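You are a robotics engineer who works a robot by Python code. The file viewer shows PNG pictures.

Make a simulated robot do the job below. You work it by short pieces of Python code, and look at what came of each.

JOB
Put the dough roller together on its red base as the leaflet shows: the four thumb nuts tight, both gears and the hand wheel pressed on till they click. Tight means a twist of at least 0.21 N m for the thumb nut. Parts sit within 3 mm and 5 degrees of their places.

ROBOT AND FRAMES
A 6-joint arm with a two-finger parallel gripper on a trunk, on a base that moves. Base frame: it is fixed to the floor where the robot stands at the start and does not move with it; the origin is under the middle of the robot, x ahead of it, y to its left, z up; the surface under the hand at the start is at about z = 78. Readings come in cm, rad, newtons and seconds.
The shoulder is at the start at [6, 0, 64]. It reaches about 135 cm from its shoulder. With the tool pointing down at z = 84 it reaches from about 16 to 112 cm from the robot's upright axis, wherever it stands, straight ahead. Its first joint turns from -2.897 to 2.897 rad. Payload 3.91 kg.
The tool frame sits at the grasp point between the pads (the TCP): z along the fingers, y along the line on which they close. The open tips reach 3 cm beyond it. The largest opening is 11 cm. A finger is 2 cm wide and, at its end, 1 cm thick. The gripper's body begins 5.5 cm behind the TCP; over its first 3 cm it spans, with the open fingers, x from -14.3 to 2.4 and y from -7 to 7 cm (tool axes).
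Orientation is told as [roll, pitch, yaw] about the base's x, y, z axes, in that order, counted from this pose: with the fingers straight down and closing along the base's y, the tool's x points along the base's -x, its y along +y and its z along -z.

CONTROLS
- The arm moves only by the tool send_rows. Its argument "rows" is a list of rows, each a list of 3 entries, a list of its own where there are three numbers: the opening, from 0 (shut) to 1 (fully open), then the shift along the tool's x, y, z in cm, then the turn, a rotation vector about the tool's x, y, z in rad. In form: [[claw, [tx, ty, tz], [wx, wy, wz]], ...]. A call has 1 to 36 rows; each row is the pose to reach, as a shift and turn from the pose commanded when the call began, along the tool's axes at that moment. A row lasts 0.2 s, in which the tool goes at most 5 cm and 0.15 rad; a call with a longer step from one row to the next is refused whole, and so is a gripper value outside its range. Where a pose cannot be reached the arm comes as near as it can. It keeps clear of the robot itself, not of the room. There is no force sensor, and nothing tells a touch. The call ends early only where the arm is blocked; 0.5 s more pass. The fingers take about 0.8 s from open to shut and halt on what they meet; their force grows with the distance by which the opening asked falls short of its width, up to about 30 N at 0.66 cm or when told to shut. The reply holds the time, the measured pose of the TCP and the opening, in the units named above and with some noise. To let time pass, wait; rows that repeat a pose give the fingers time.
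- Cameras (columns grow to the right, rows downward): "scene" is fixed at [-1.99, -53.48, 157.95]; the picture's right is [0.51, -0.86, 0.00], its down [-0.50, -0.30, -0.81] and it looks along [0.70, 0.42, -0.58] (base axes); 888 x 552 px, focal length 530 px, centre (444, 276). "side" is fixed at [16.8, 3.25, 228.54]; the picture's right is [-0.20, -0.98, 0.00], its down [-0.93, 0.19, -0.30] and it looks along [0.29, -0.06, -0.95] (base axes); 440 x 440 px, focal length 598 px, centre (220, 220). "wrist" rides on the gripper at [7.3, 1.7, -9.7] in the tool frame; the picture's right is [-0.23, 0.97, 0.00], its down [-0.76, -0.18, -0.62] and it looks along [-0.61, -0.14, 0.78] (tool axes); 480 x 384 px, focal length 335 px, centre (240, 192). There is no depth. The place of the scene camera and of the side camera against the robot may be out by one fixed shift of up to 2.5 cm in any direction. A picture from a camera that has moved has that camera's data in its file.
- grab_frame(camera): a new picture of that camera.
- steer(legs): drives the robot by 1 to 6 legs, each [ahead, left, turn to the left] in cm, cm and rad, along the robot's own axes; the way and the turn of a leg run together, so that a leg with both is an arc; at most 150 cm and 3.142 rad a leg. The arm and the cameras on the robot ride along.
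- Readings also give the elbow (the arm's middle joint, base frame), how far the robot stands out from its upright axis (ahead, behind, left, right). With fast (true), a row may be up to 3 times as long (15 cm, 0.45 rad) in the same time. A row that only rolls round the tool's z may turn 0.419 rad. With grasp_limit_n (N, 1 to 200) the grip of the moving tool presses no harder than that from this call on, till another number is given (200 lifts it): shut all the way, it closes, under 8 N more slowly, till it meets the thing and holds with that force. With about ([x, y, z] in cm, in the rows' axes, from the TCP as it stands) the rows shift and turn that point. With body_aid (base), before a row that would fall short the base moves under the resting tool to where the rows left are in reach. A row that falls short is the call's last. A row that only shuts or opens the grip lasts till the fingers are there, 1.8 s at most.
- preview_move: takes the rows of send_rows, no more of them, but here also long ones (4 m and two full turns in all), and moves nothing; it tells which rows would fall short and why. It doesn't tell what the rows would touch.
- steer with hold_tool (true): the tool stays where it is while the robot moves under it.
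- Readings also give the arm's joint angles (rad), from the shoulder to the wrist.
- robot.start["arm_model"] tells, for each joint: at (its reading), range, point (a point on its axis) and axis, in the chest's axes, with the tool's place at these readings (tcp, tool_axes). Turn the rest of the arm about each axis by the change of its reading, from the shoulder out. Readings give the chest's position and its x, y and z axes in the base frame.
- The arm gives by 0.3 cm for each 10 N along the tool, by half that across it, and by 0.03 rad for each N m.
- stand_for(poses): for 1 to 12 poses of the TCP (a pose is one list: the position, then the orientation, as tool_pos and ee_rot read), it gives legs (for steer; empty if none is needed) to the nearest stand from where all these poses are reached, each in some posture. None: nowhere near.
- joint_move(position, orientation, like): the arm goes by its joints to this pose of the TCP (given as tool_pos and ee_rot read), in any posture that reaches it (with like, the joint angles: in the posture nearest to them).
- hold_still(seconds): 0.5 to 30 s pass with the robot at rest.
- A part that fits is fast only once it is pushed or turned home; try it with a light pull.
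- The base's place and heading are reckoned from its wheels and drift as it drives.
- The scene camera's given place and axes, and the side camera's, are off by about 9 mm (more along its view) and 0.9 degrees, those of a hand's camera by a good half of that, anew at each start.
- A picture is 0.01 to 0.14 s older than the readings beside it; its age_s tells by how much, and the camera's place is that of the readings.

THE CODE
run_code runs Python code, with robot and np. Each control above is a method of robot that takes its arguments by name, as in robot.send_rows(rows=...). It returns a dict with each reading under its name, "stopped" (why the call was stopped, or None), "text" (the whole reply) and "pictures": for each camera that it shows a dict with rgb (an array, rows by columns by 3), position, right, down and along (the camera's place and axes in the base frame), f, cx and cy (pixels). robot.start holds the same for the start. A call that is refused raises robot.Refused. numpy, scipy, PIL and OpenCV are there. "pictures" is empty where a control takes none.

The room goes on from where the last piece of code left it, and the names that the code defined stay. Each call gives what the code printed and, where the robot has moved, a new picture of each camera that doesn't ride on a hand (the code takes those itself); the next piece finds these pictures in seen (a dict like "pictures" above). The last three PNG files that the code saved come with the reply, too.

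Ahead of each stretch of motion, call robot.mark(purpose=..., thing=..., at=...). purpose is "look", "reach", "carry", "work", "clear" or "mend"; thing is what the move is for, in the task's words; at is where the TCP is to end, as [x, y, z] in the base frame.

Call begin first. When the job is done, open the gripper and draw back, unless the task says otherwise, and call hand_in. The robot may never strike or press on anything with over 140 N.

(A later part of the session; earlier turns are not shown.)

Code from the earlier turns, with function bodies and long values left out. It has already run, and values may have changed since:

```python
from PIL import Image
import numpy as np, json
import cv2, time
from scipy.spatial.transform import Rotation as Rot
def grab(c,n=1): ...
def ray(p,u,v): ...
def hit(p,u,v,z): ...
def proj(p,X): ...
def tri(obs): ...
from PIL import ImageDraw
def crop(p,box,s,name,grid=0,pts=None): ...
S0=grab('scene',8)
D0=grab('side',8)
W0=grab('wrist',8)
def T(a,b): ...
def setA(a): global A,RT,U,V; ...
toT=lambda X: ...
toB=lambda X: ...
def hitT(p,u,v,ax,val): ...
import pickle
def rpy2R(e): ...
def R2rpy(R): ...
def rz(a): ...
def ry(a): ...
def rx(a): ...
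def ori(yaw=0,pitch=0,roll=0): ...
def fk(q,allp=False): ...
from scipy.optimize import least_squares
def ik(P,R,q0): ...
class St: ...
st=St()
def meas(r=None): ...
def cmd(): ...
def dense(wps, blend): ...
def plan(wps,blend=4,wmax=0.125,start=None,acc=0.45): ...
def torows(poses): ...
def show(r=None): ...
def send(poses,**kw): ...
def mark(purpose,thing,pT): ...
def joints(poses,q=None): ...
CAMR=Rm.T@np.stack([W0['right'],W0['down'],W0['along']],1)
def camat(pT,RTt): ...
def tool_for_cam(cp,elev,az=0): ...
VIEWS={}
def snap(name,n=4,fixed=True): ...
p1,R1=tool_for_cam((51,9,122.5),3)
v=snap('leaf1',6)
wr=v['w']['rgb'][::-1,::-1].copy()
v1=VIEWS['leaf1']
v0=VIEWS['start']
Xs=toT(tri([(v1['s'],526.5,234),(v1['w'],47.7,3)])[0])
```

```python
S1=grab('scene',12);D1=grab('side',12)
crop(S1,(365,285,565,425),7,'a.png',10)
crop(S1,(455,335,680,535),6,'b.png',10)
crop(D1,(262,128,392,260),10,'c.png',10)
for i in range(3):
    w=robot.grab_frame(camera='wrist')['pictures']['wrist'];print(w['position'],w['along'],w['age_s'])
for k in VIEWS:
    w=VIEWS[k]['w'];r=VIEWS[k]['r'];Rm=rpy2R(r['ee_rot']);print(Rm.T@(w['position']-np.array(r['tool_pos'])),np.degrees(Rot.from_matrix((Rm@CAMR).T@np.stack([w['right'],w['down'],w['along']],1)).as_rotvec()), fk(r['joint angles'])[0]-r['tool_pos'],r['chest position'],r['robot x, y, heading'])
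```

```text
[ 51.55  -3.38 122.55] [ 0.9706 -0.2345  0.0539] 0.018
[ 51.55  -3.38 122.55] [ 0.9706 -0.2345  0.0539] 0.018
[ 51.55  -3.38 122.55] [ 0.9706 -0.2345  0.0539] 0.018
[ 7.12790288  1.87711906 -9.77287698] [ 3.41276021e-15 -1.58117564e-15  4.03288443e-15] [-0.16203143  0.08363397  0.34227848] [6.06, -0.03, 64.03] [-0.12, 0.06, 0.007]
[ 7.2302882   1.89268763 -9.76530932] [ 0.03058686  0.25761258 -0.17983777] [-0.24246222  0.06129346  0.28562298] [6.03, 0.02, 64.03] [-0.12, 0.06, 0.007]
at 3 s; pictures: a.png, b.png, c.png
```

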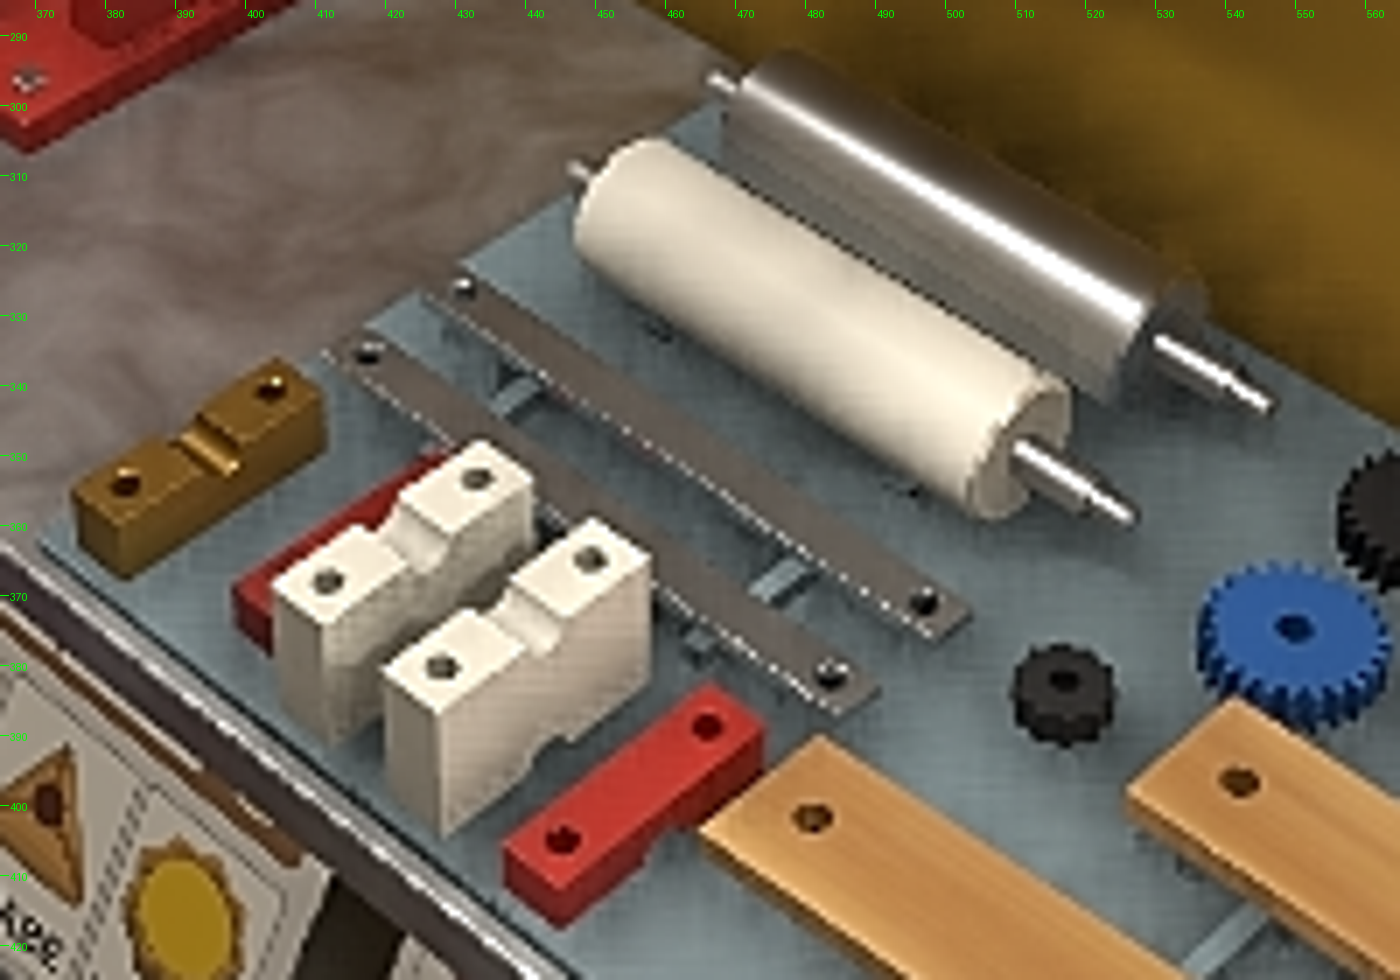

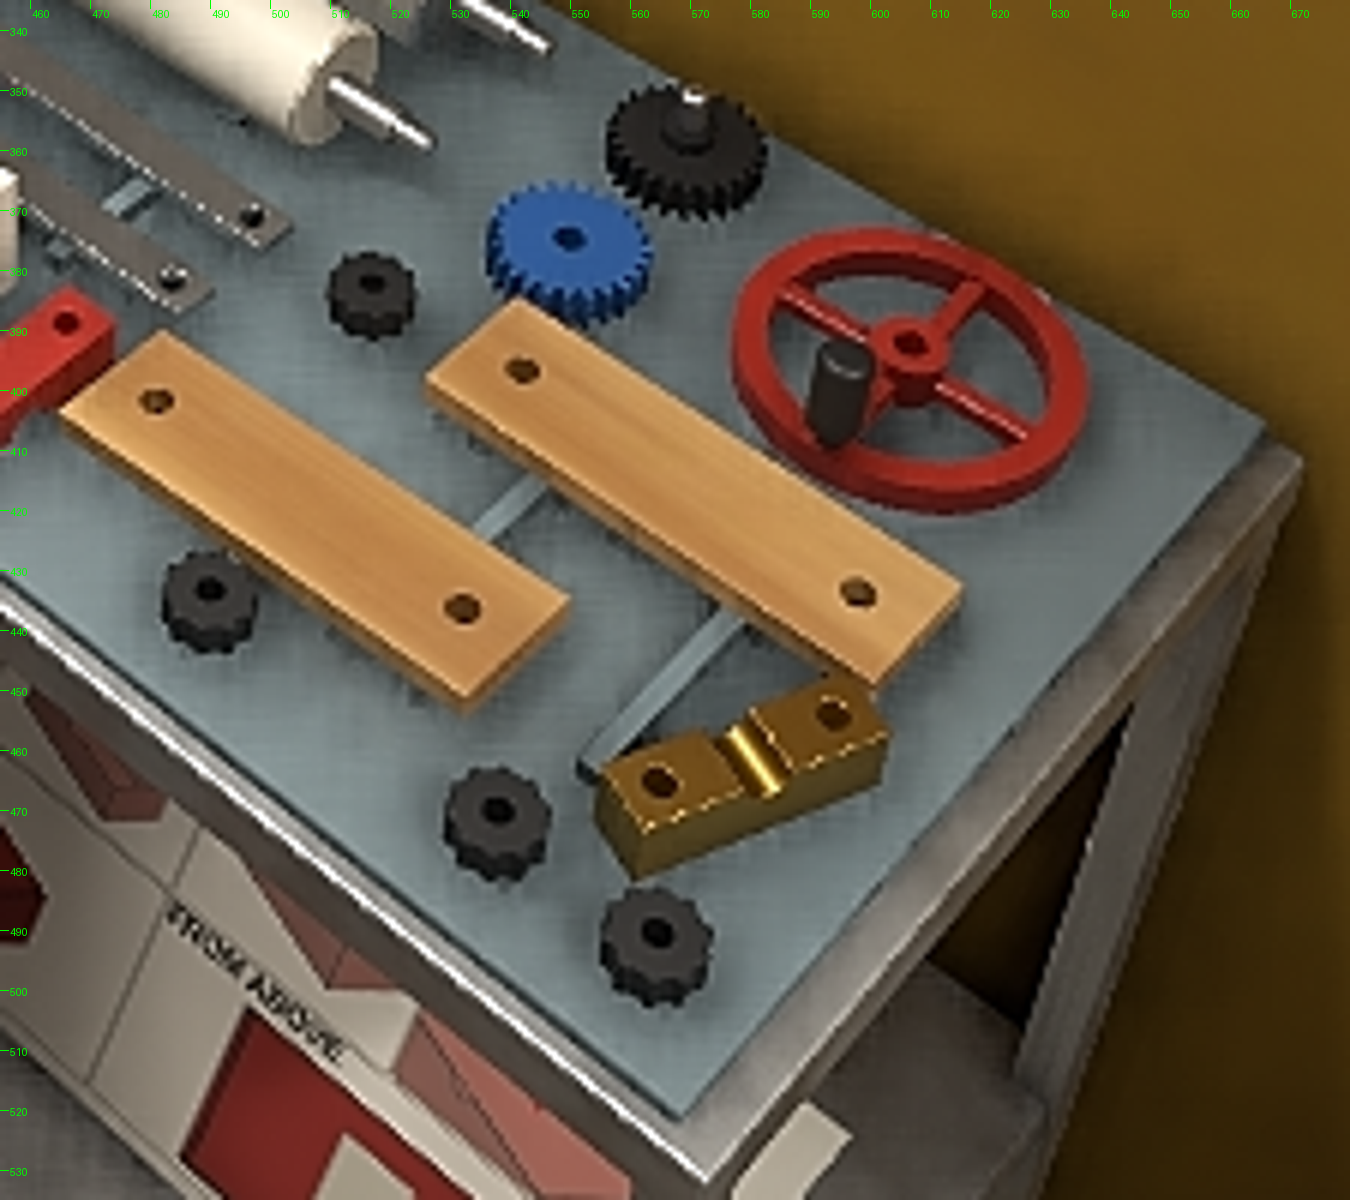

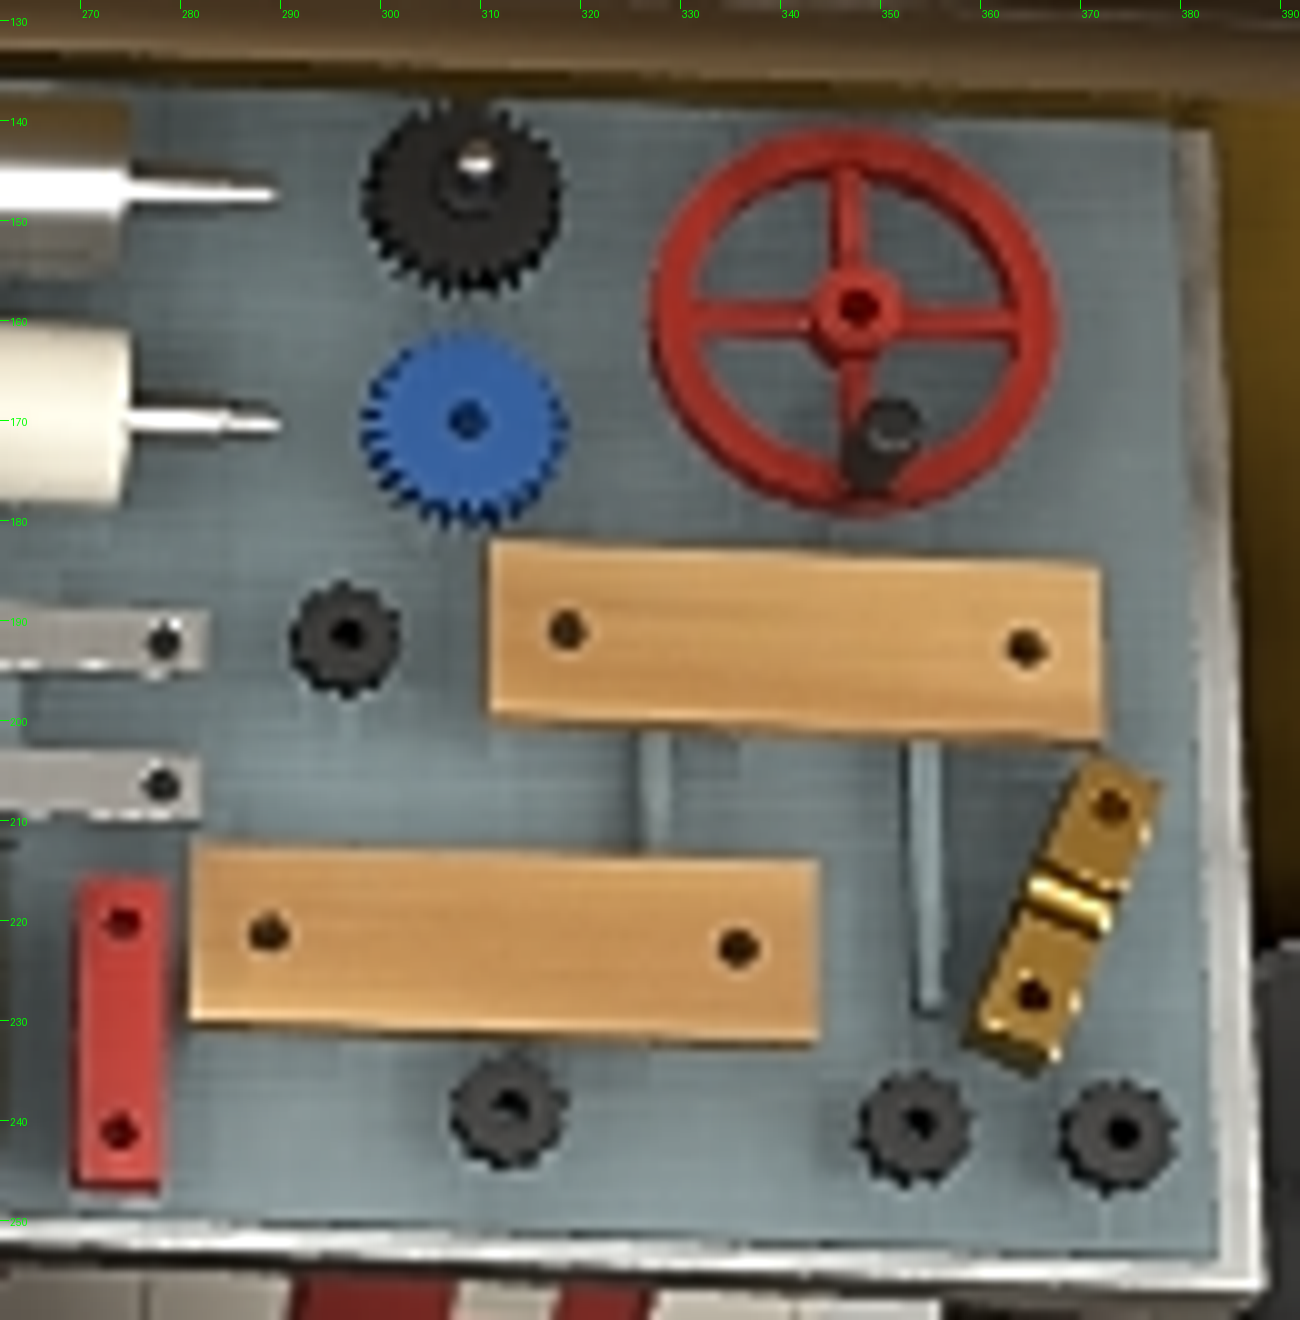

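```python
def dark(p,u,v,r,ch=None,sign=-1):
    im=p['rgb'].astype(float);g=im.mean(2) if ch is None else im[...,ch]
    for it in range(4):
        k=8;n=int(r*1.7*k);xs=(np.arange(-n,n+1))/k
        X,Y=np.meshgrid(u+xs,v+xs);G=cv2.remap(g.astype(np.float32),(X-.5).astype(np.float32),(Y-.5).astype(np.float32),cv2.INTER_CUBIC)
        rr=np.hypot(X-u,Y-v);bg=np.median(G[(rr>r*1.25)&(rr<r*1.7)]);d=sign*(G-bg);pk=np.percentile(d[rr<r],80)
        w=np.clip((d/pk-0.25)/0.35,0,1)*(rr<r*1.35)
        u,v=(X*w).sum()/w.sum(),(Y*w).sum()/w.sum()
    return u,v,np.sqrt(w.sum()/k/k/np.pi)
OBS=[]  # (camname, point, u, v, sigma)
def add(cam,p,d,org=(0,0),s=1,r=None,sig=0.3,ch=None):
    for n,(a,b) in d.items():
        u,v=org[0]+a/s,org[1]+b/s
        if r:
            u2,v2,rr=dark(p,u,v,r,ch)
            if np.hypot(u2-u,v2-v)>0.8: print('moved',cam,n,round(u2-u,2),round(v2-v,2))
            else: u,v=u2,v2
        OBS[:]=[o for o in OBS if not(o[0]==cam and o[1]==n)]
        OBS.append((cam,n,u,v,sig))
add('S',S1,dict(b1n=(125,485),b1f=(270,388),w1n=(327,581),w1f=(476,478),w2n=(441,666),w2f=(590,559),r2n=(563,839),r2f=(707,726)),(365,285),7,2.0)
add('S',S1,dict(t1l=(368,353),t1r=(831,673),t2l=(463,289),t2r=(924,602)),(365,285),7,None,.5)
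add('S',S1,dict(o1l=(157,401),o1r=(462,608),o2l=(523,370),o2r=(858,593),nD=(372,283),nC=(210,589),nB=(498,809),nA=(657,932),b2n=(659,782),b2f=(833,715),blue=(569,238),wheel=(910,343)),(455,335),6,2.5)
add('D',D1,dict(t2r=(164,642),t1r=(161,786),r2f=(123,921),r2n=(119,1131),o1l=(269,933),o1r=(738,948),o2l=(568,630),o2r=(1025,649),nD=(347,633),nC=(511,1104),nB=(919,1121),nA=(1122,1131),b2f=(1111,806),b2n=(1033,995),blue=(467,419),wheel=(857,308)),(262,128),10,1.7)
add('D',D0,dict(t2l=(96,475),t1l=(92,562),b1f=(87,640),b1n=(80,765),r1f=(224,625),r1n=(217,748),w1f=(297,630),w1n=(295,758),w2f=(405,633),w2n=(403,762)),(190,110),6,1.7)
add('start',W0,dict(nA=(296,187),nB=(417,189),nC=(658,190),nD=(740,441),b2n=(361,269),b2f=(337,373),o1r=(532,290),o1l=(791,287),o2r=(397,447),o2l=(630,448),r2n=(894,166),r2f=(875,292),w2n=(1022,191),w2f=(991,323),w1n=(1135,192),r1n=(1174,193),b1n=(1326,174),b1f=(1273,301),t1r=(843,364),t2r=(833,435),blue=(677,534),wheel=(497,585)),(0,0),2.8,3.5)
add('S',S1,dict(sNR=(369,296.5),sNL=(321.3,263.5),sFL=(363.7,243.3),sFR=(412,272.3),tabNR=(572.5,532),shT=(526.5,225.5),shB=(526.5,234)),sig=.5)
add('D',D1,dict(sNR=(134,195.5),sNL=(58,192.5),sFL=(64.3,144),sFR=(138.3,146.5),tabNR=(388.5,256.7)),sig=.5)
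add('start',W0,dict(tabNR=(71.5,31.8)),sig=.7)
add('leaf1',None,dict(shT=(47.7,24),shB=(47.7,3)),sig=.7)
crop(S1,(300,190,430,315),10,'a.png',10)
crop(D1,(40,125,150,245),11,'b.png',10)
crop(S1,(420,130,540,225),11,'c.png',10)
```

```text
moved start nA 0.09 0.96
moved start r1n -0.05 0.99
at 3 s; pictures: a.png, b.png, c.png
```

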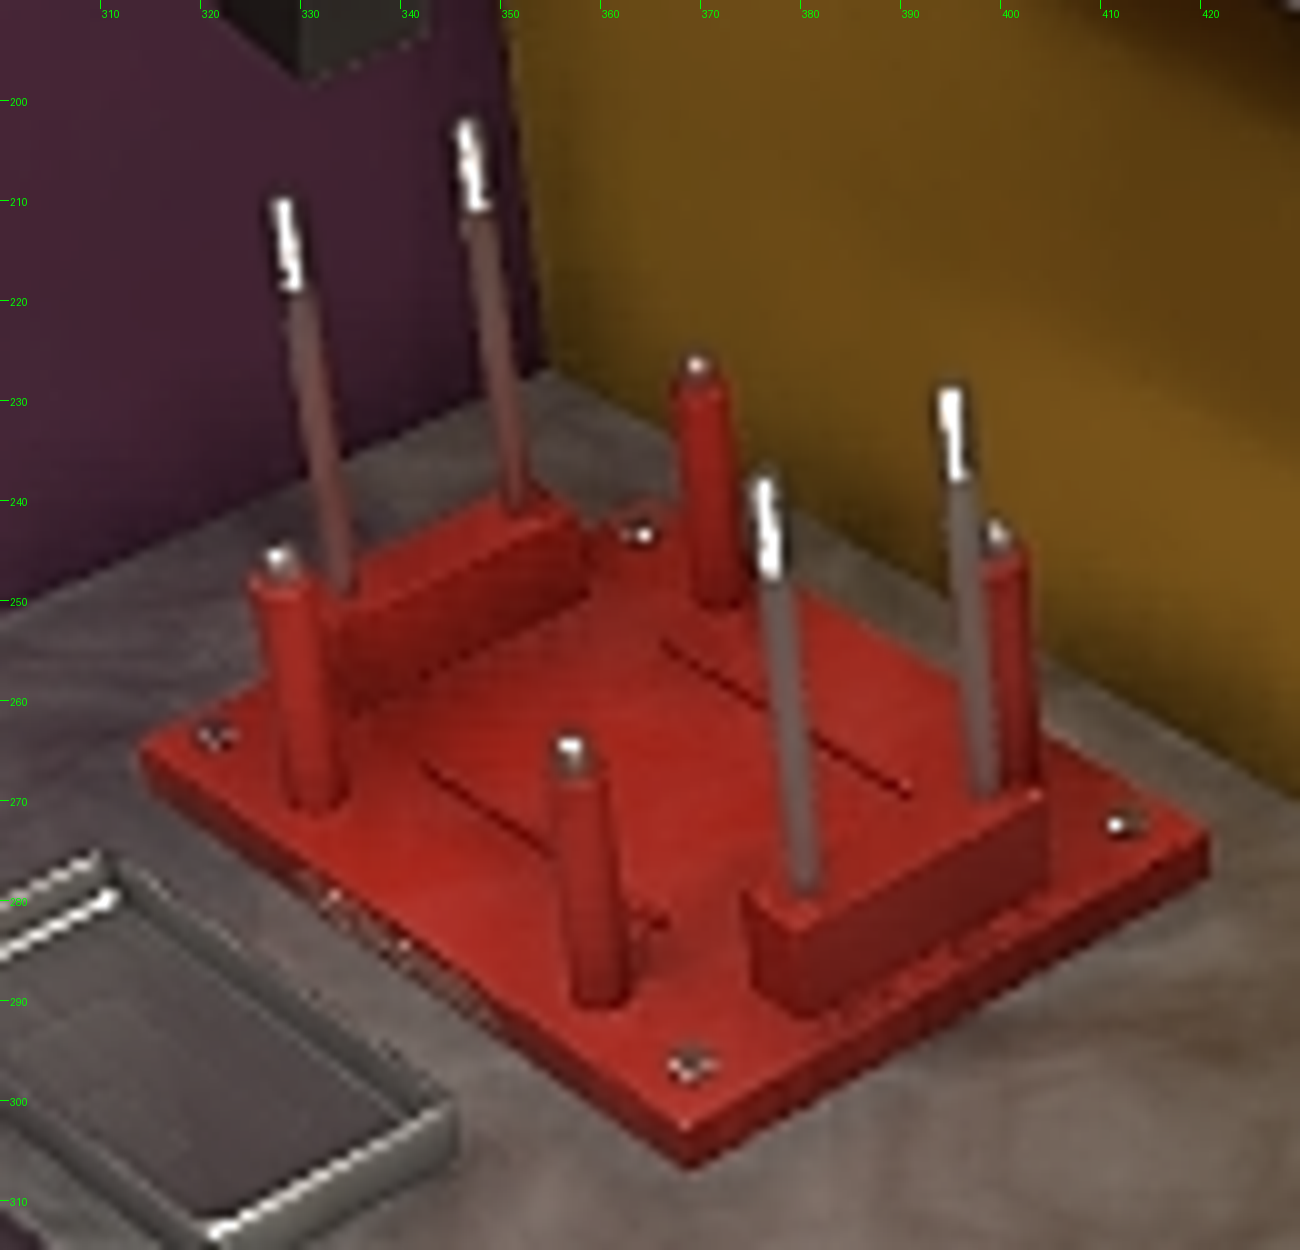

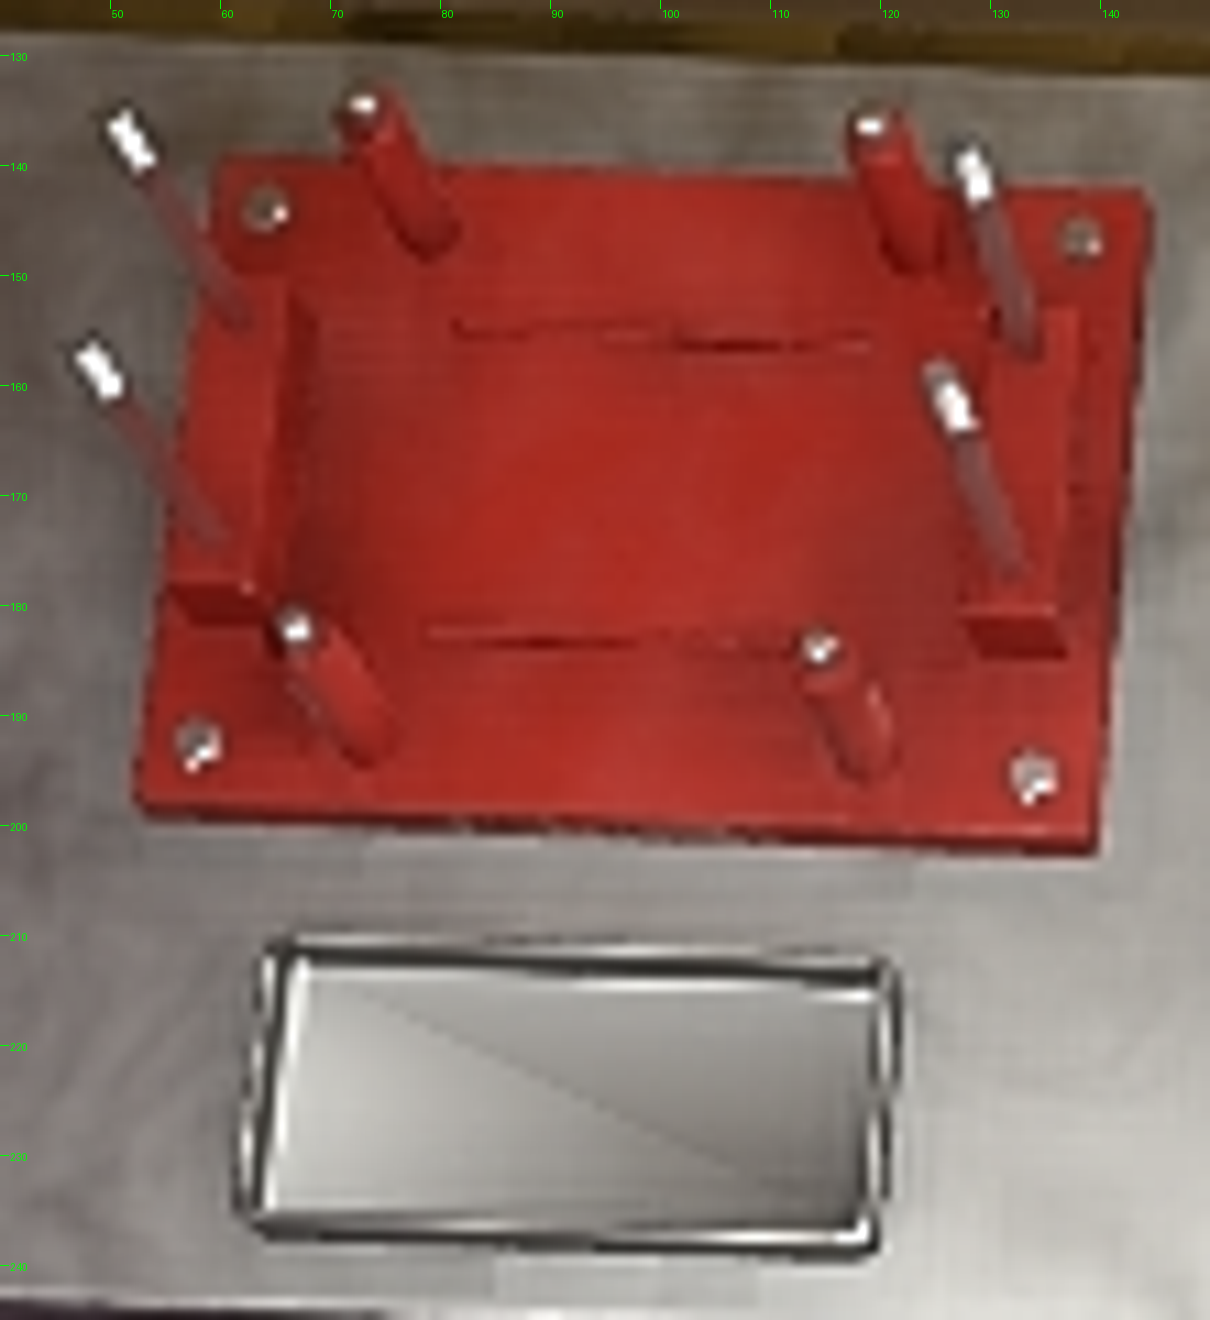

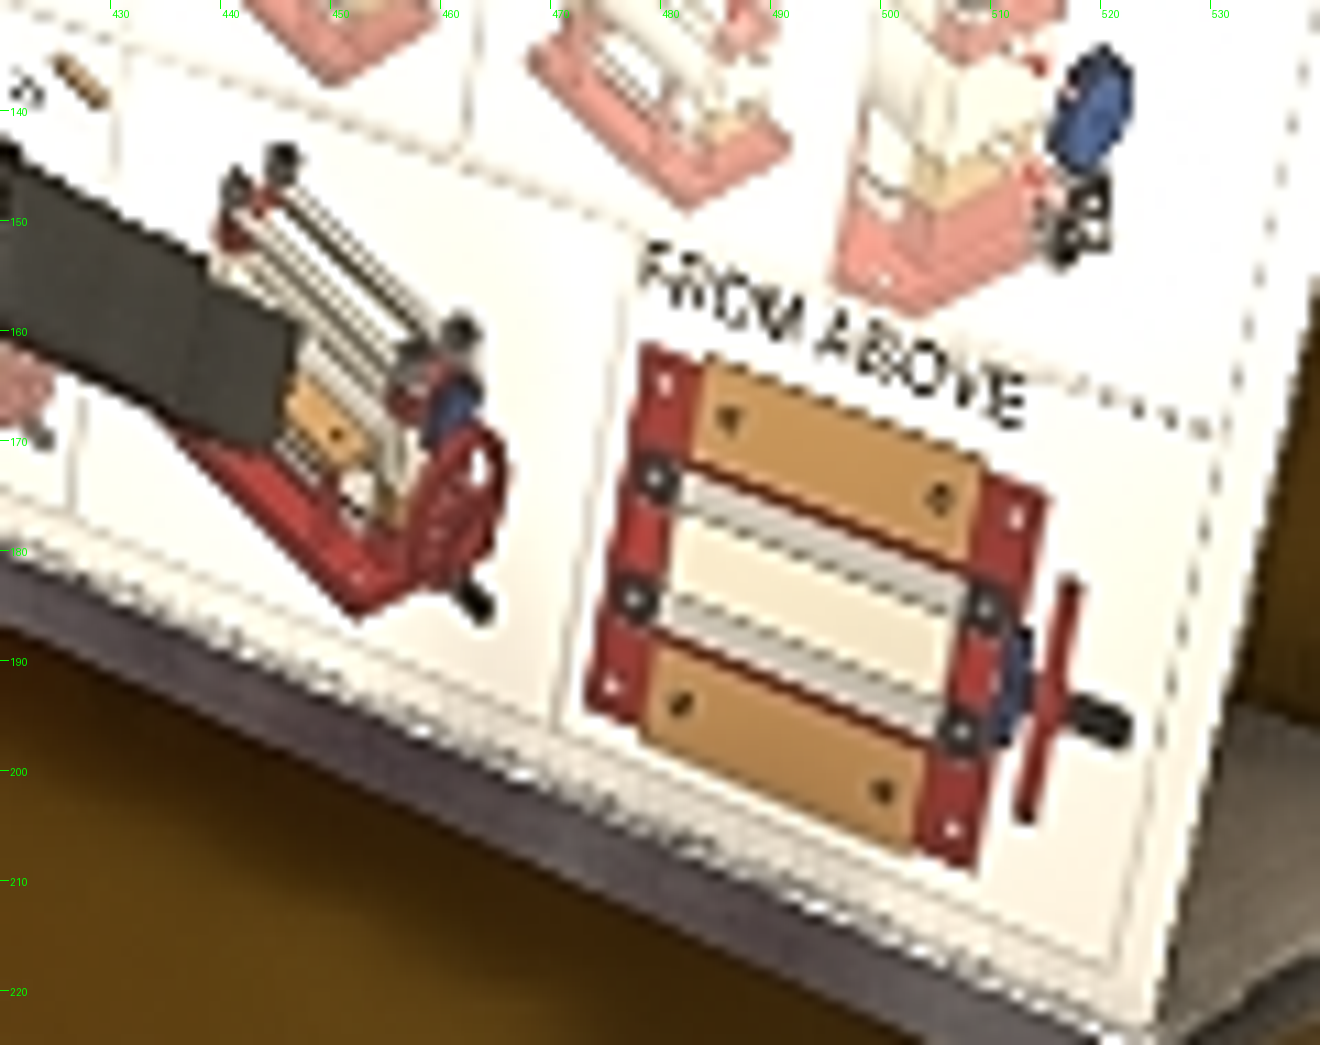

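```python
add('S',S1,dict(l1=(665,383),l2=(1016,517),l3=(611,685),l4=(953,829),l5=(728,418),l6=(940,497),l7=(681,704),l8=(882,792),l9=(657,477),l10=(984,609),l11=(636,598),l12=(961,731),l13=(282,162)),(420,130),11,None,.3)
d=dict(l1=(779,171),l2=(1219,170),l3=(785,501),l4=(1247,500),l5=(867,179),l6=(1131,178),l7=(877,490),l8=(1154,490),l9=(791,265),l10=(1214,264),l11=(794,398),l12=(1224,397),l13=(242,99))
add('leaf1',None,{k:(480-110-a/5,384-232-b/5) for k,(a,b) in d.items()},sig=.4)
add('S',S1,dict(stNL=(282,202),stFL=(465,123),stNR=(763,479),stFR=(949,390),pNL=(278,555),pFL=(697,364),pNR=(570,745),pFR=(996,531),cNR=(686,1124),cNL=(137,747),cFR=(1209,832),tabFL=(548,370),sNR=(690,1064),sNL=(213,735),sFL=(637,533),sFR=(1122,825)),(300,190),10,None,.4)
add('D',D1,dict(stNL=(89,352),stFL=(120,120),stNR=(937,373),stFR=(966,155),pNL=(295,627),pFL=(363,103),pNR=(819,647),pFR=(870,125),cNL=(136,800),cNR=(1100,838),cFR=(1150,192),sNR=(1034,776),sNL=(198,743),sFL=(266,209),sFR=(1080,238)),(40,125),11,None,.4)
add('D',D1,dict(tabFL=(25.5,127.3)),sig=.5)
from scipy.sparse import lil_matrix
def camM(p):
    C=np.stack([p['right'],p['down'],p['along']],1);u_,_,vt=np.linalg.svd(C);return np.array(p['position'],float),u_@vt
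def mk(p,P,C): 
    q=dict(p);q.update(position=P,right=C[:,0],down=C[:,1],along=C[:,2]);return q
def apply(p,x):
    P,C=camM(p);return mk(p,P+C@x[:3],C@Rot.from_rotvec(np.radians(x[3:6])).as_matrix())
CAL=dict(S=np.zeros(6),D=np.zeros(6),W=np.zeros(6),view={});PT={}
EXTRA=[]  # functions of point dict (table frame) -> residual list
def BA(verbose=True,sp=0.06,sr=0.12):
    cnt={}
    for o in OBS: cnt[o[1]]=cnt.get(o[1],0)+1
    obs=[o for o in OBS if cnt[o[1]]>1];names=sorted({o[1] for o in obs});wv=sorted({o[0] for o in obs}-{'S','D'})
    base={'S':S1,'D':D1};base.update({k:VIEWS[k]['w'] for k in wv})
    X0=[PT[n] if n in PT else tri([(base[o[0]],o[2],o[3]) for o in obs if o[1]==n])[0] for n in names]
    x0=np.r_[CAL['S'],CAL['D'],CAL['W'],np.zeros(3),np.concatenate([CAL['view'].get(k,np.zeros(6)) for k in wv]),np.ravel(X0)]
    k0=21+6*len(wv);ni={n:i for i,n in enumerate(names)}
    G={c:(np.array([ni[o[1]] for o in obs if o[0]==c]),np.array([o[2:4] for o in obs if o[0]==c]),np.array([o[4] for o in obs if o[0]==c])) for c in base}
    def cams(x):
        c={'S':apply(S1,x[:6]),'D':apply(D1,x[6:12])}
        for i,k in enumerate(wv): c[k]=apply(apply(base[k],x[21+6*i:27+6*i]),x[12:18])
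        return c
    def f(x):
        c=cams(x);X=x[k0:].reshape(-1,3);r=[]
        for k,(ii,uv,sg) in G.items():
            e=(proj(c[k],X[ii])-uv)/sg[:,None];e=e.ravel();r.append(e/np.sqrt(1+(e/3)**2)**.5)
        sh=x[18:21];r.append(sh/1.2)
        for k,o in(('S',0),('D',6)):
            r.append((x[o:o+3]-camM(base[k])[1].T@sh)/np.array([.5,.5,.9]));r.append(x[o+3:o+6]/.55)
        r.append(x[12:15]/np.array([.3,.3,.5]));r.append(x[15:18]/.35)
        for i in range(len(wv)): r.append(x[21+6*i:24+6*i]/sp);r.append(x[24+6*i:27+6*i]/sr)
        D_={n:X[i]@RT for n,i in ni.items()}
        for e in EXTRA: r.append(np.atleast_1d(e(D_,c)))
        return np.concatenate(r)
    s=least_squares(f,x0,method='lm');x=s.x
    CAL.update(S=x[:6],D=x[6:12],W=x[12:18],view={k:x[21+6*i:27+6*i] for i,k in enumerate(wv)})
    X=x[k0:].reshape(-1,3);PT.update({n:X[i] for n,i in ni.items()});c=cams(x)
    cov=np.linalg.inv(s.jac.T@s.jac);sd=np.sqrt(np.diag(cov))
    if verbose:
        print('cost',round(2*s.cost,1),'dof',len(s.fun)-len(x));print('S',x[:6].round(2),'D',x[6:12].round(2),'W',x[12:18].round(3),'sdW',sd[12:18].round(2))
        for k in wv: print(k,CAL['view'][k].round(2))
        for o in obs:
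            e=proj(c[o[0]],PT[o[1]])-o[2:4]
            if np.abs(e).max()>3*o[4]: print('out',o[0],o[1],e.round(2))
    CAL['sd']={n:sd[k0+3*i:k0+3*i+3] for n,i in ni.items()}
def cS(p=None): return apply(p or S1,CAL['S'])
def cD(p=None): return apply(p or D1,CAL['D'])
def cW(k): return apply(apply(VIEWS[k]['w'],CAL['view'].get(k,np.zeros(6))),CAL['W'])
def same_z(*ns,s=.04): return lambda D_,c:[(D_[n][2]-np.mean([D_[m][2] for m in ns]))/s for n in ns]
EXTRA[:]=[same_z('nA','nB','nC','nD'),same_z('b1n','b1f','b2n','b2f'),same_z('w1n','w1f','w2n','w2f'),same_z('o1l','o1r','o2l','o2r'),same_z('t1l','t1r','t2l','t2r'),same_z('sNR','sNL','sFR','sFL'),same_z('stNR','stNL','stFR','stFL'),same_z('tabNR','tabFL')]
BA()
for n in PT: print(n,toT(PT[n]).round(2),CAL['sd'][n].round(2))
```

```text
cost 52.1 dof 131
S [ 0.36  0.76  0.46  0.12 -0.62  0.16] D [ 0.35  0.07  0.15  0.42 -0.1  -0.24] W [ 0.023 -0.093 -0.389  0.149  0.034  0.216] sdW [0.29 0.23 0.19 0.24 0.2  0.19]
leaf1 [-0.01 -0.01  0.    0.    0.01 -0.02]
start [ 0.01  0.   -0.01  0.01 -0.01  0.05]
out S o1l [-0.34 -1.37]
b1f [63.22 13.05 81.04] [0.46 0.37 0.45]
b1n [57.57 13.03 81.03] [0.42 0.38 0.45]
b2f [ 67.31 -30.67  81.03] [0.42 0.4  0.46]
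b2n [ 62.11 -28.49  81.03] [0.38 0.38 0.46]
blue [ 77.88 -14.1   80.09] [0.53 0.35 0.49]
cFR [84.25 30.58 79.45] [0.73 0.46 0.54]
cNL [67.29 53.69 79.24] [0.67 0.66 0.54]
cNR [67.23 30.33 79.64] [0.57 0.47 0.51]
l1 [ 79.25   7.26 117.58] [0.33 0.32 0.26]
l10 [7.8890e+01 2.0000e-02 1.1608e+02] [0.31 0.33 0.27]
l11 [ 78.5    7.09 114.01] [0.33 0.32 0.26]
l12 [7.8520e+01 2.0000e-02 1.1402e+02] [0.31 0.33 0.27]
l13 [ 79.5   16.5  118.78] [0.38 0.32 0.25]
l2 [ 79.25  -0.21 117.59] [0.31 0.33 0.27]
l3 [ 78.14   7.27 112.47] [0.33 0.32 0.26]
l4 [ 78.18  -0.21 112.48] [0.31 0.33 0.27]
l5 [ 79.15   5.77 117.46] [0.32 0.32 0.26]
l6 [ 79.2    1.3  117.47] [0.31 0.33 0.27]
l7 [ 78.23   5.77 112.61] [0.32 0.32 0.26]
l8 [ 78.17   1.29 112.63] [0.31 0.33 0.27]
l9 [ 78.93   7.09 116.07] [0.33 0.32 0.26]
nA [ 58.74 -30.86  80.28] [0.37 0.38 0.46]
nB [ 58.8  -25.63  80.28] [0.37 0.36 0.46]
nC [ 58.78 -15.17  80.28] [0.38 0.33 0.46]
nD [ 71.58 -10.88  80.29] [0.48 0.33 0.46]
o1l [63.07 -9.05 80.42] [0.41 0.32 0.47]
o1r [ 63.29 -20.97  80.47] [0.4  0.35 0.47]
o2l [ 71.88 -16.64  80.46] [0.47 0.35 0.47]
o2r [ 71.91 -28.71  80.46] [0.45 0.4  0.47]
pFL [82.39 48.22 86.77] [0.77 0.58 0.48]
pFR [82.35 36.13 86.85] [0.71 0.49 0.46]
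pNL [69.11 48.2  86.75] [0.64 0.6  0.45]
pNR [69.08 36.07 86.83] [0.59 0.5  0.44]
r1n [58.64  7.22 80.36] [0.42 0.35 0.48]
r2f [63.26 -5.09 80.39] [0.43 0.32 0.47]
r2n [57.64 -5.1  80.34] [0.38 0.32 0.47]
sFL [82.75 52.35 79.61] [0.8  0.62 0.5 ]
sFR [82.8  32.2  79.61] [0.72 0.47 0.5 ]
sNL [68.71 52.25 79.61] [0.66 0.64 0.5 ]
sNR [68.74 32.09 79.61] [0.59 0.48 0.5 ]
shB [ 77.47  -5.57 109.  ] [0.3  0.35 0.29]
shT [ 77.3   -5.52 110.7 ] [0.3  0.35 0.29]
stFL [78.28 51.48 94.14] [0.71 0.6  0.37]
stFR [78.27 32.42 94.14] [0.63 0.45 0.37]
stNL [72.62 51.4  94.14] [0.66 0.6  0.37]
stNR [72.86 32.56 94.13] [0.59 0.46 0.36]
t1l [67.1  13.05 80.23] [0.5  0.37 0.47]
t1r [67.1  -6.11 80.23] [0.45 0.32 0.47]
t2l [71.12 13.06 80.23] [0.53 0.37 0.47]
t2r [71.1  -6.09 80.22] [0.49 0.33 0.47]
tabFL [88.33 64.34 77.58] [0.92 0.73 0.52]
tabNR [ 55.47 -35.04  77.59] [0.36 0.4  0.52]
w1f [63.24  3.99 83.59] [0.43 0.34 0.42]
w1n [57.58  3.94 83.59] [0.39 0.34 0.42]
w2f [63.25 -0.56 83.59] [0.42 0.32 0.42]
w2n [57.6 -0.6 83.6] [0.38 0.32 0.42]
wheel [ 81.57 -24.57  80.26] [0.54 0.4  0.49]
at 3 s; pictures: none, as the robot has not moved
```

```python
def toolpose(k):
    # tool pose (base frame) from the wrist picture's data
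    P,C=camM(apply(VIEWS[k]['w'],CAL['view'].get(k,np.zeros(6))));R=C@CAMRn.T;return P-R@CAMPn,R
CAMPn=np.array([7.3,1.7,-9.7])
# nominal camera axes: 13.3 deg roll about tool z, 38.6 deg tilt
a_=np.array([-0.61,-0.14,0.78]);r_=np.array([-0.23,0.97,0.0])
CAMRn=Rot.from_matrix(CAMR).as_matrix()
def tp(k):
    r=VIEWS[k]['r'];return np.array(r['tool_pos']),rpy2R(r['ee_rot'])
sg=dict(A=(-1,1,-1),B=(-1,-1,-1),C=(1,-1,-1),D=(1,1,-1),a=(-1,1,1),b=(-1,-1,1),c=(1,-1,1),d=(1,1,1))
ob=[('start',cD(),n,285+x/9,130+y/9) for n,(x,y) in dict(A=(222,120),B=(490,100),D=(245,275),a=(115,183),d=(140,342)).items()]+[('leaf1',cS(),n,260+x/7,35+y/7) for n,(x,y) in dict(A=(648,65),B=(905,85),C=(893,230),b=(1042,153),c=(1028,324)).items()]
def f(x):
    Rb=Rot.from_rotvec(x[3:6]).as_matrix();r=[]
    for k,c,n,u,v in ob:
        P,R=tp(k);r.append(proj(c,P+R@(x[:3]+Rb@(x[6:9]*sg[n])))-[u,v])
    return np.concatenate(r)
s=least_squares(f,np.r_[-12,0,-11,0,0,0,1.5,2.6,3]);print(s.x.round(2),s.fun.round(1));CB=s.x
import itertools
def boxpts(c,h,Rb=np.eye(3)): return np.array([np.array(c)+Rb@(np.array(h)*s) for s in itertools.product((-1,1),repeat=3)])
print(boxpts(CB[:3],CB[6:9],Rot.from_rotvec(CB[3:6]).as_matrix()).round(1))
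EDG=[(i,j) for i in range(8) for j in range(i) if bin(i^j).count('1')==1]
def boxlines(c,h,Rb=np.eye(3)):
    p=boxpts(c,h,Rb);return [np.array([p[i],p[j]]) for i,j in EDG]
def circ(c,r,ax=2,n=32):
    t=np.linspace(0,2*np.pi,n+1);e=np.eye(3) 
    if np.isscalar(ax): a,b=e[(ax+1)%3],e[(ax+2)%3]
    else:
        ax=np.array(ax)/np.linalg.norm(ax);a=np.cross(ax,[.3,.5,.8]);a/=np.linalg.norm(a);b=np.cross(ax,a)
    return np.array(c)+r*(np.outer(np.cos(t),a)+np.outer(np.sin(t),b))
def over(p,cam,lines,box,s,name,gain=1,col=(0,255,0),grid=10):
    rgb=np.clip((p['rgb']/255.)**(1/gain)*255,0,255).astype(np.uint8)
    im=crop(rgb,box,s,name,grid);d=ImageDraw.Draw(im)
    for L in lines:
        if ((L-cam['position'])@cam['along']).min()<0.3: continue
        q=(proj(cam,L)-box[:2])*s;d.line([tuple(x) for x in q],fill=col,width=1)
    im.save(name);return im
def handlines(op):
    L=boxlines(CB[:3],CB[6:9],Rot.from_rotvec(CB[3:6]).as_matrix())
    L+=boxlines((0,0,-8.4),(2.4,6.2,2.0))
    for sgn in(-1,1):
        L+=boxlines((0,sgn*(op/2+.5),-1),(1,.5,4))
    L+=boxlines(CAMPn-CAMRn[:,2]*1.4,(1.3,1.3,1.3),CAMRn)
    L+=[circ((0,0,-11),3.4),circ((0,0,-14),3.8)]
    return L
def hl(k):
    P,R=tp(k);return [P+l@R.T for l in handlines(VIEWS[k]['r']['opening'])]
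over(S0,cS(),hl('start'),(395,110,545,350),5.5,'a.png',1.3)
over(v1['s'],cS(),hl('leaf1'),(260,35,460,205),7,'b.png',1.3)
over(v1['d'],cD(),hl('leaf1'),(165,115,270,250),9,'c.png')
```

```text
[-12.1    1.48  -8.73  -0.24  -0.19   0.03   1.62   3.2    2.89] [-0.1  0.5  0.1  0.3  0.2 -0.3  0.   1.7 -0.1 -0.3  0.1 -0.6  0.7 -1.2
 -0.8  1.9  0.6  0.4 -0.6 -1.8]
[[-13.1  -2.4 -11. ]
 [-14.2  -1.   -5.5]
 [-13.2   3.8 -12.5]
 [-14.2   5.2  -7. ]
 [-10.   -2.2 -10.4]
 [-11.   -0.9  -4.9]
 [-10.    4.  -12. ]
 [-11.    5.3  -6.4]]
at 3 s; pictures: a.png, b.png, c.png
```

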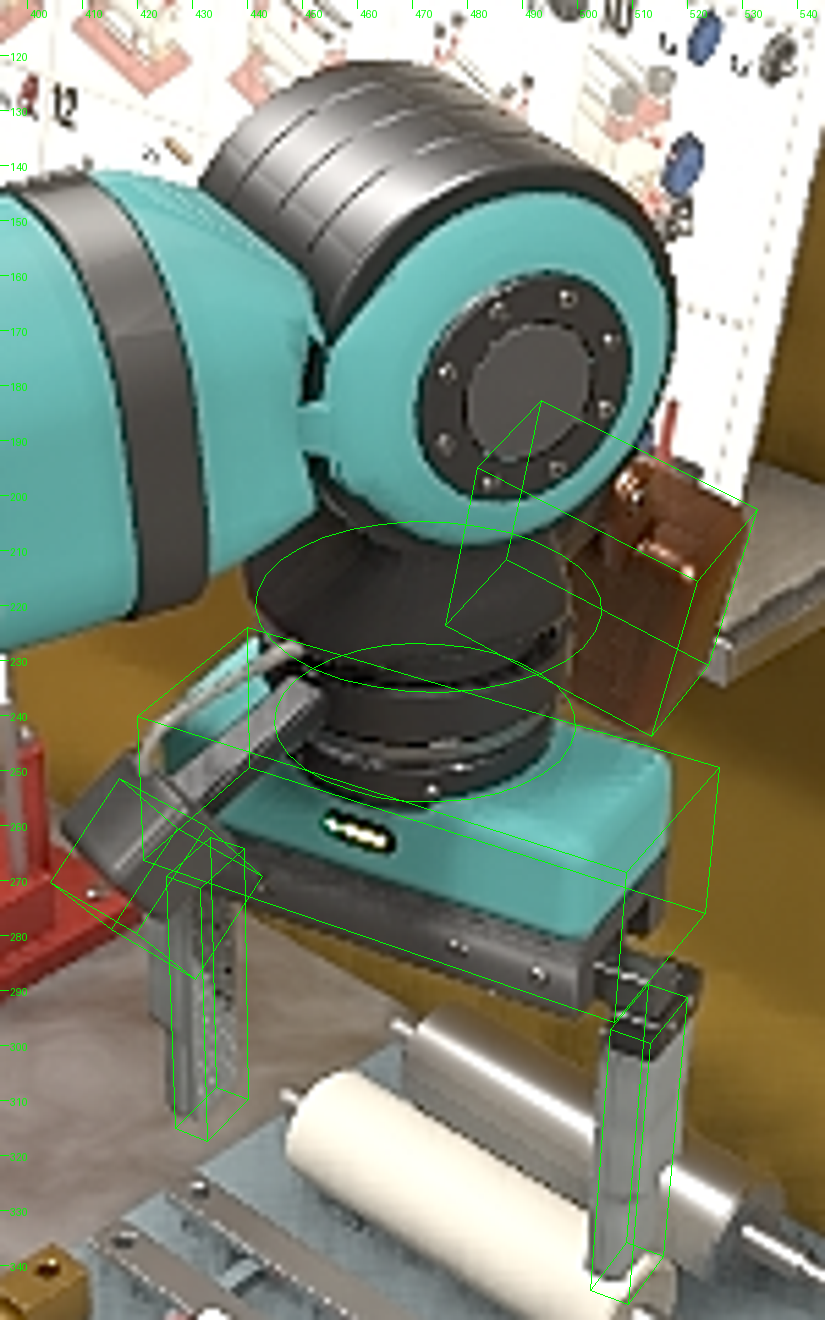

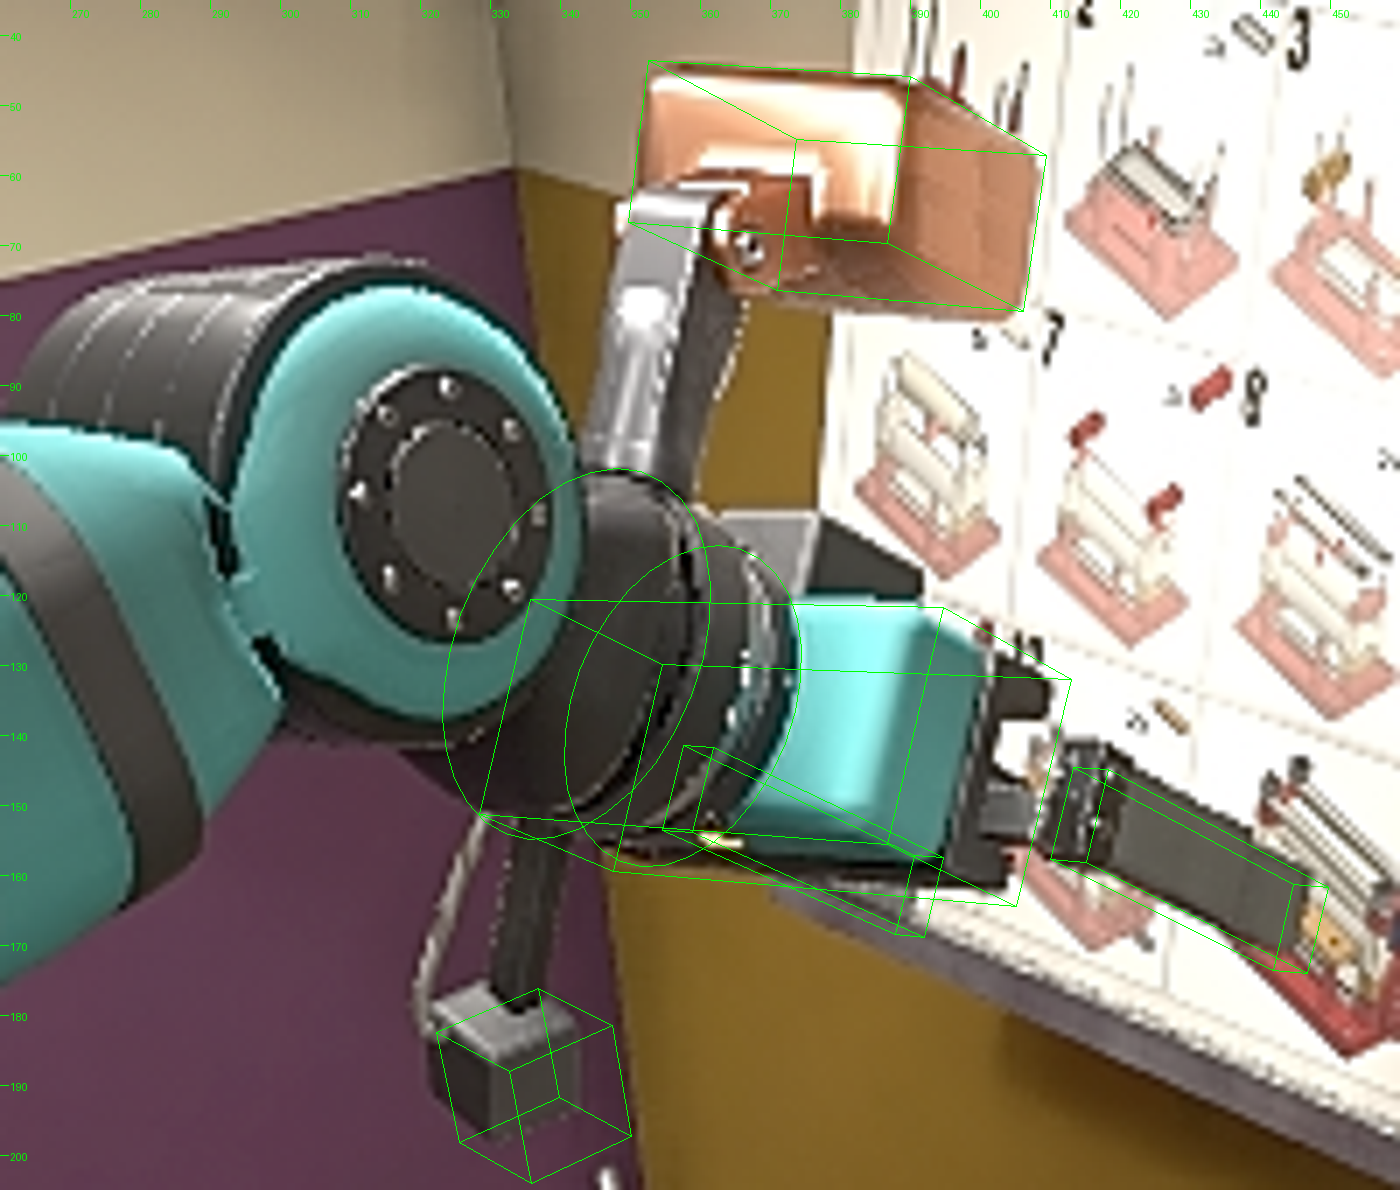

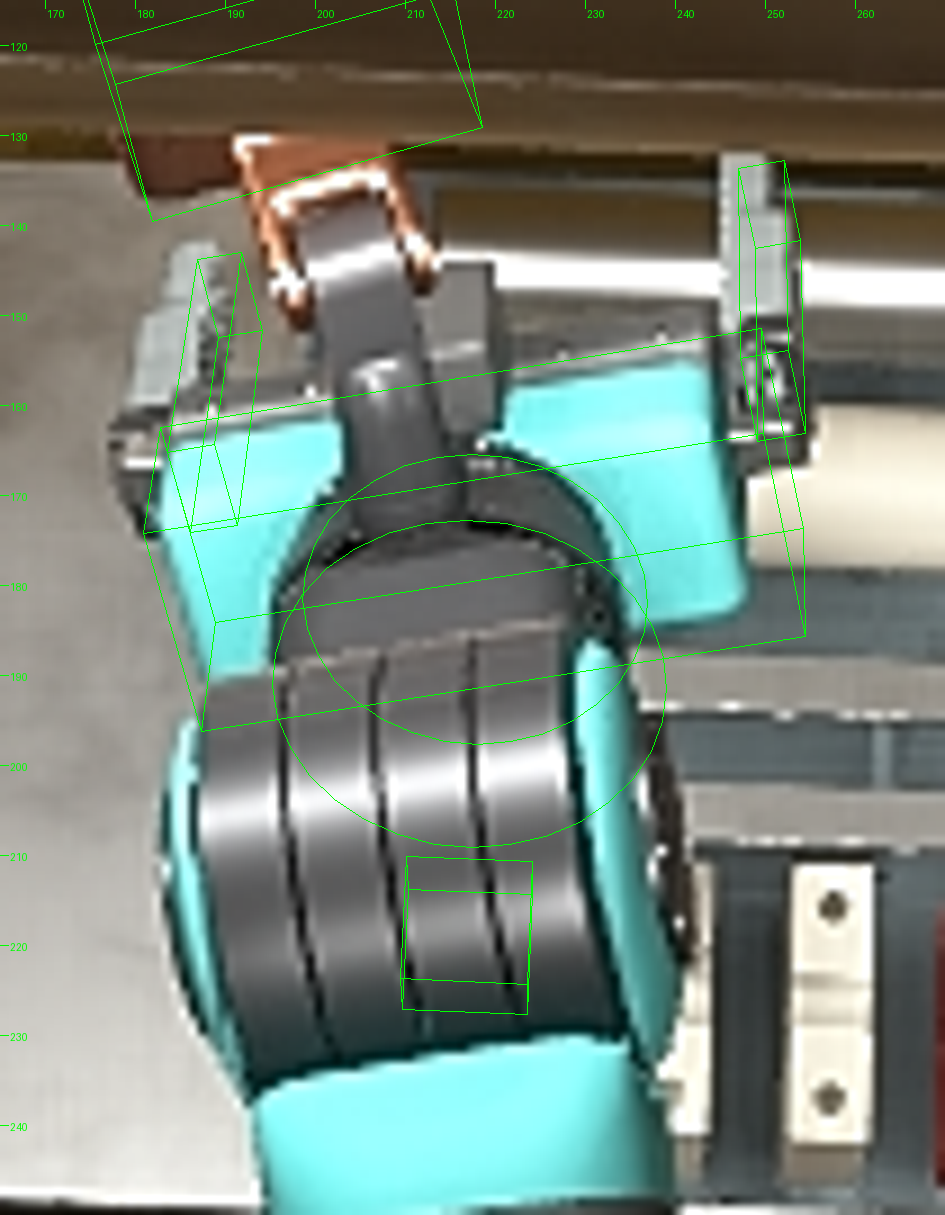

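```python
def wcam_tool():
    # calibrated wrist camera expressed in the tool frame
    p=dict(position=CAMPn,right=CAMRn[:,0],down=CAMRn[:,1],along=CAMRn[:,2],f=334.8,cx=240,cy=192)
    return apply(p,CAL['W'])
def fingerlines(op):
    L=[]
    for sgn in(-1,1): L+=boxlines((0,sgn*(op/2+.5),1.5),(1,.5,1.5))+boxlines((0,sgn*(op/2+.7),-2),(1,.7,2))
    return L
over(v1['w'],wcam_tool(),fingerlines(11.02),(0,130,160,310),7,'a.png',1.8)
over(v1['w'],wcam_tool(),fingerlines(11.02),(340,80,480,260),7,'b.png',1.8)
crop(np.clip((S0['rgb']/255.)**.7*255,0,255).astype(np.uint8),(405,260,535,350),11,'c.png',10)
```

```text
at 3 s; pictures: a.png, b.png, c.png
```

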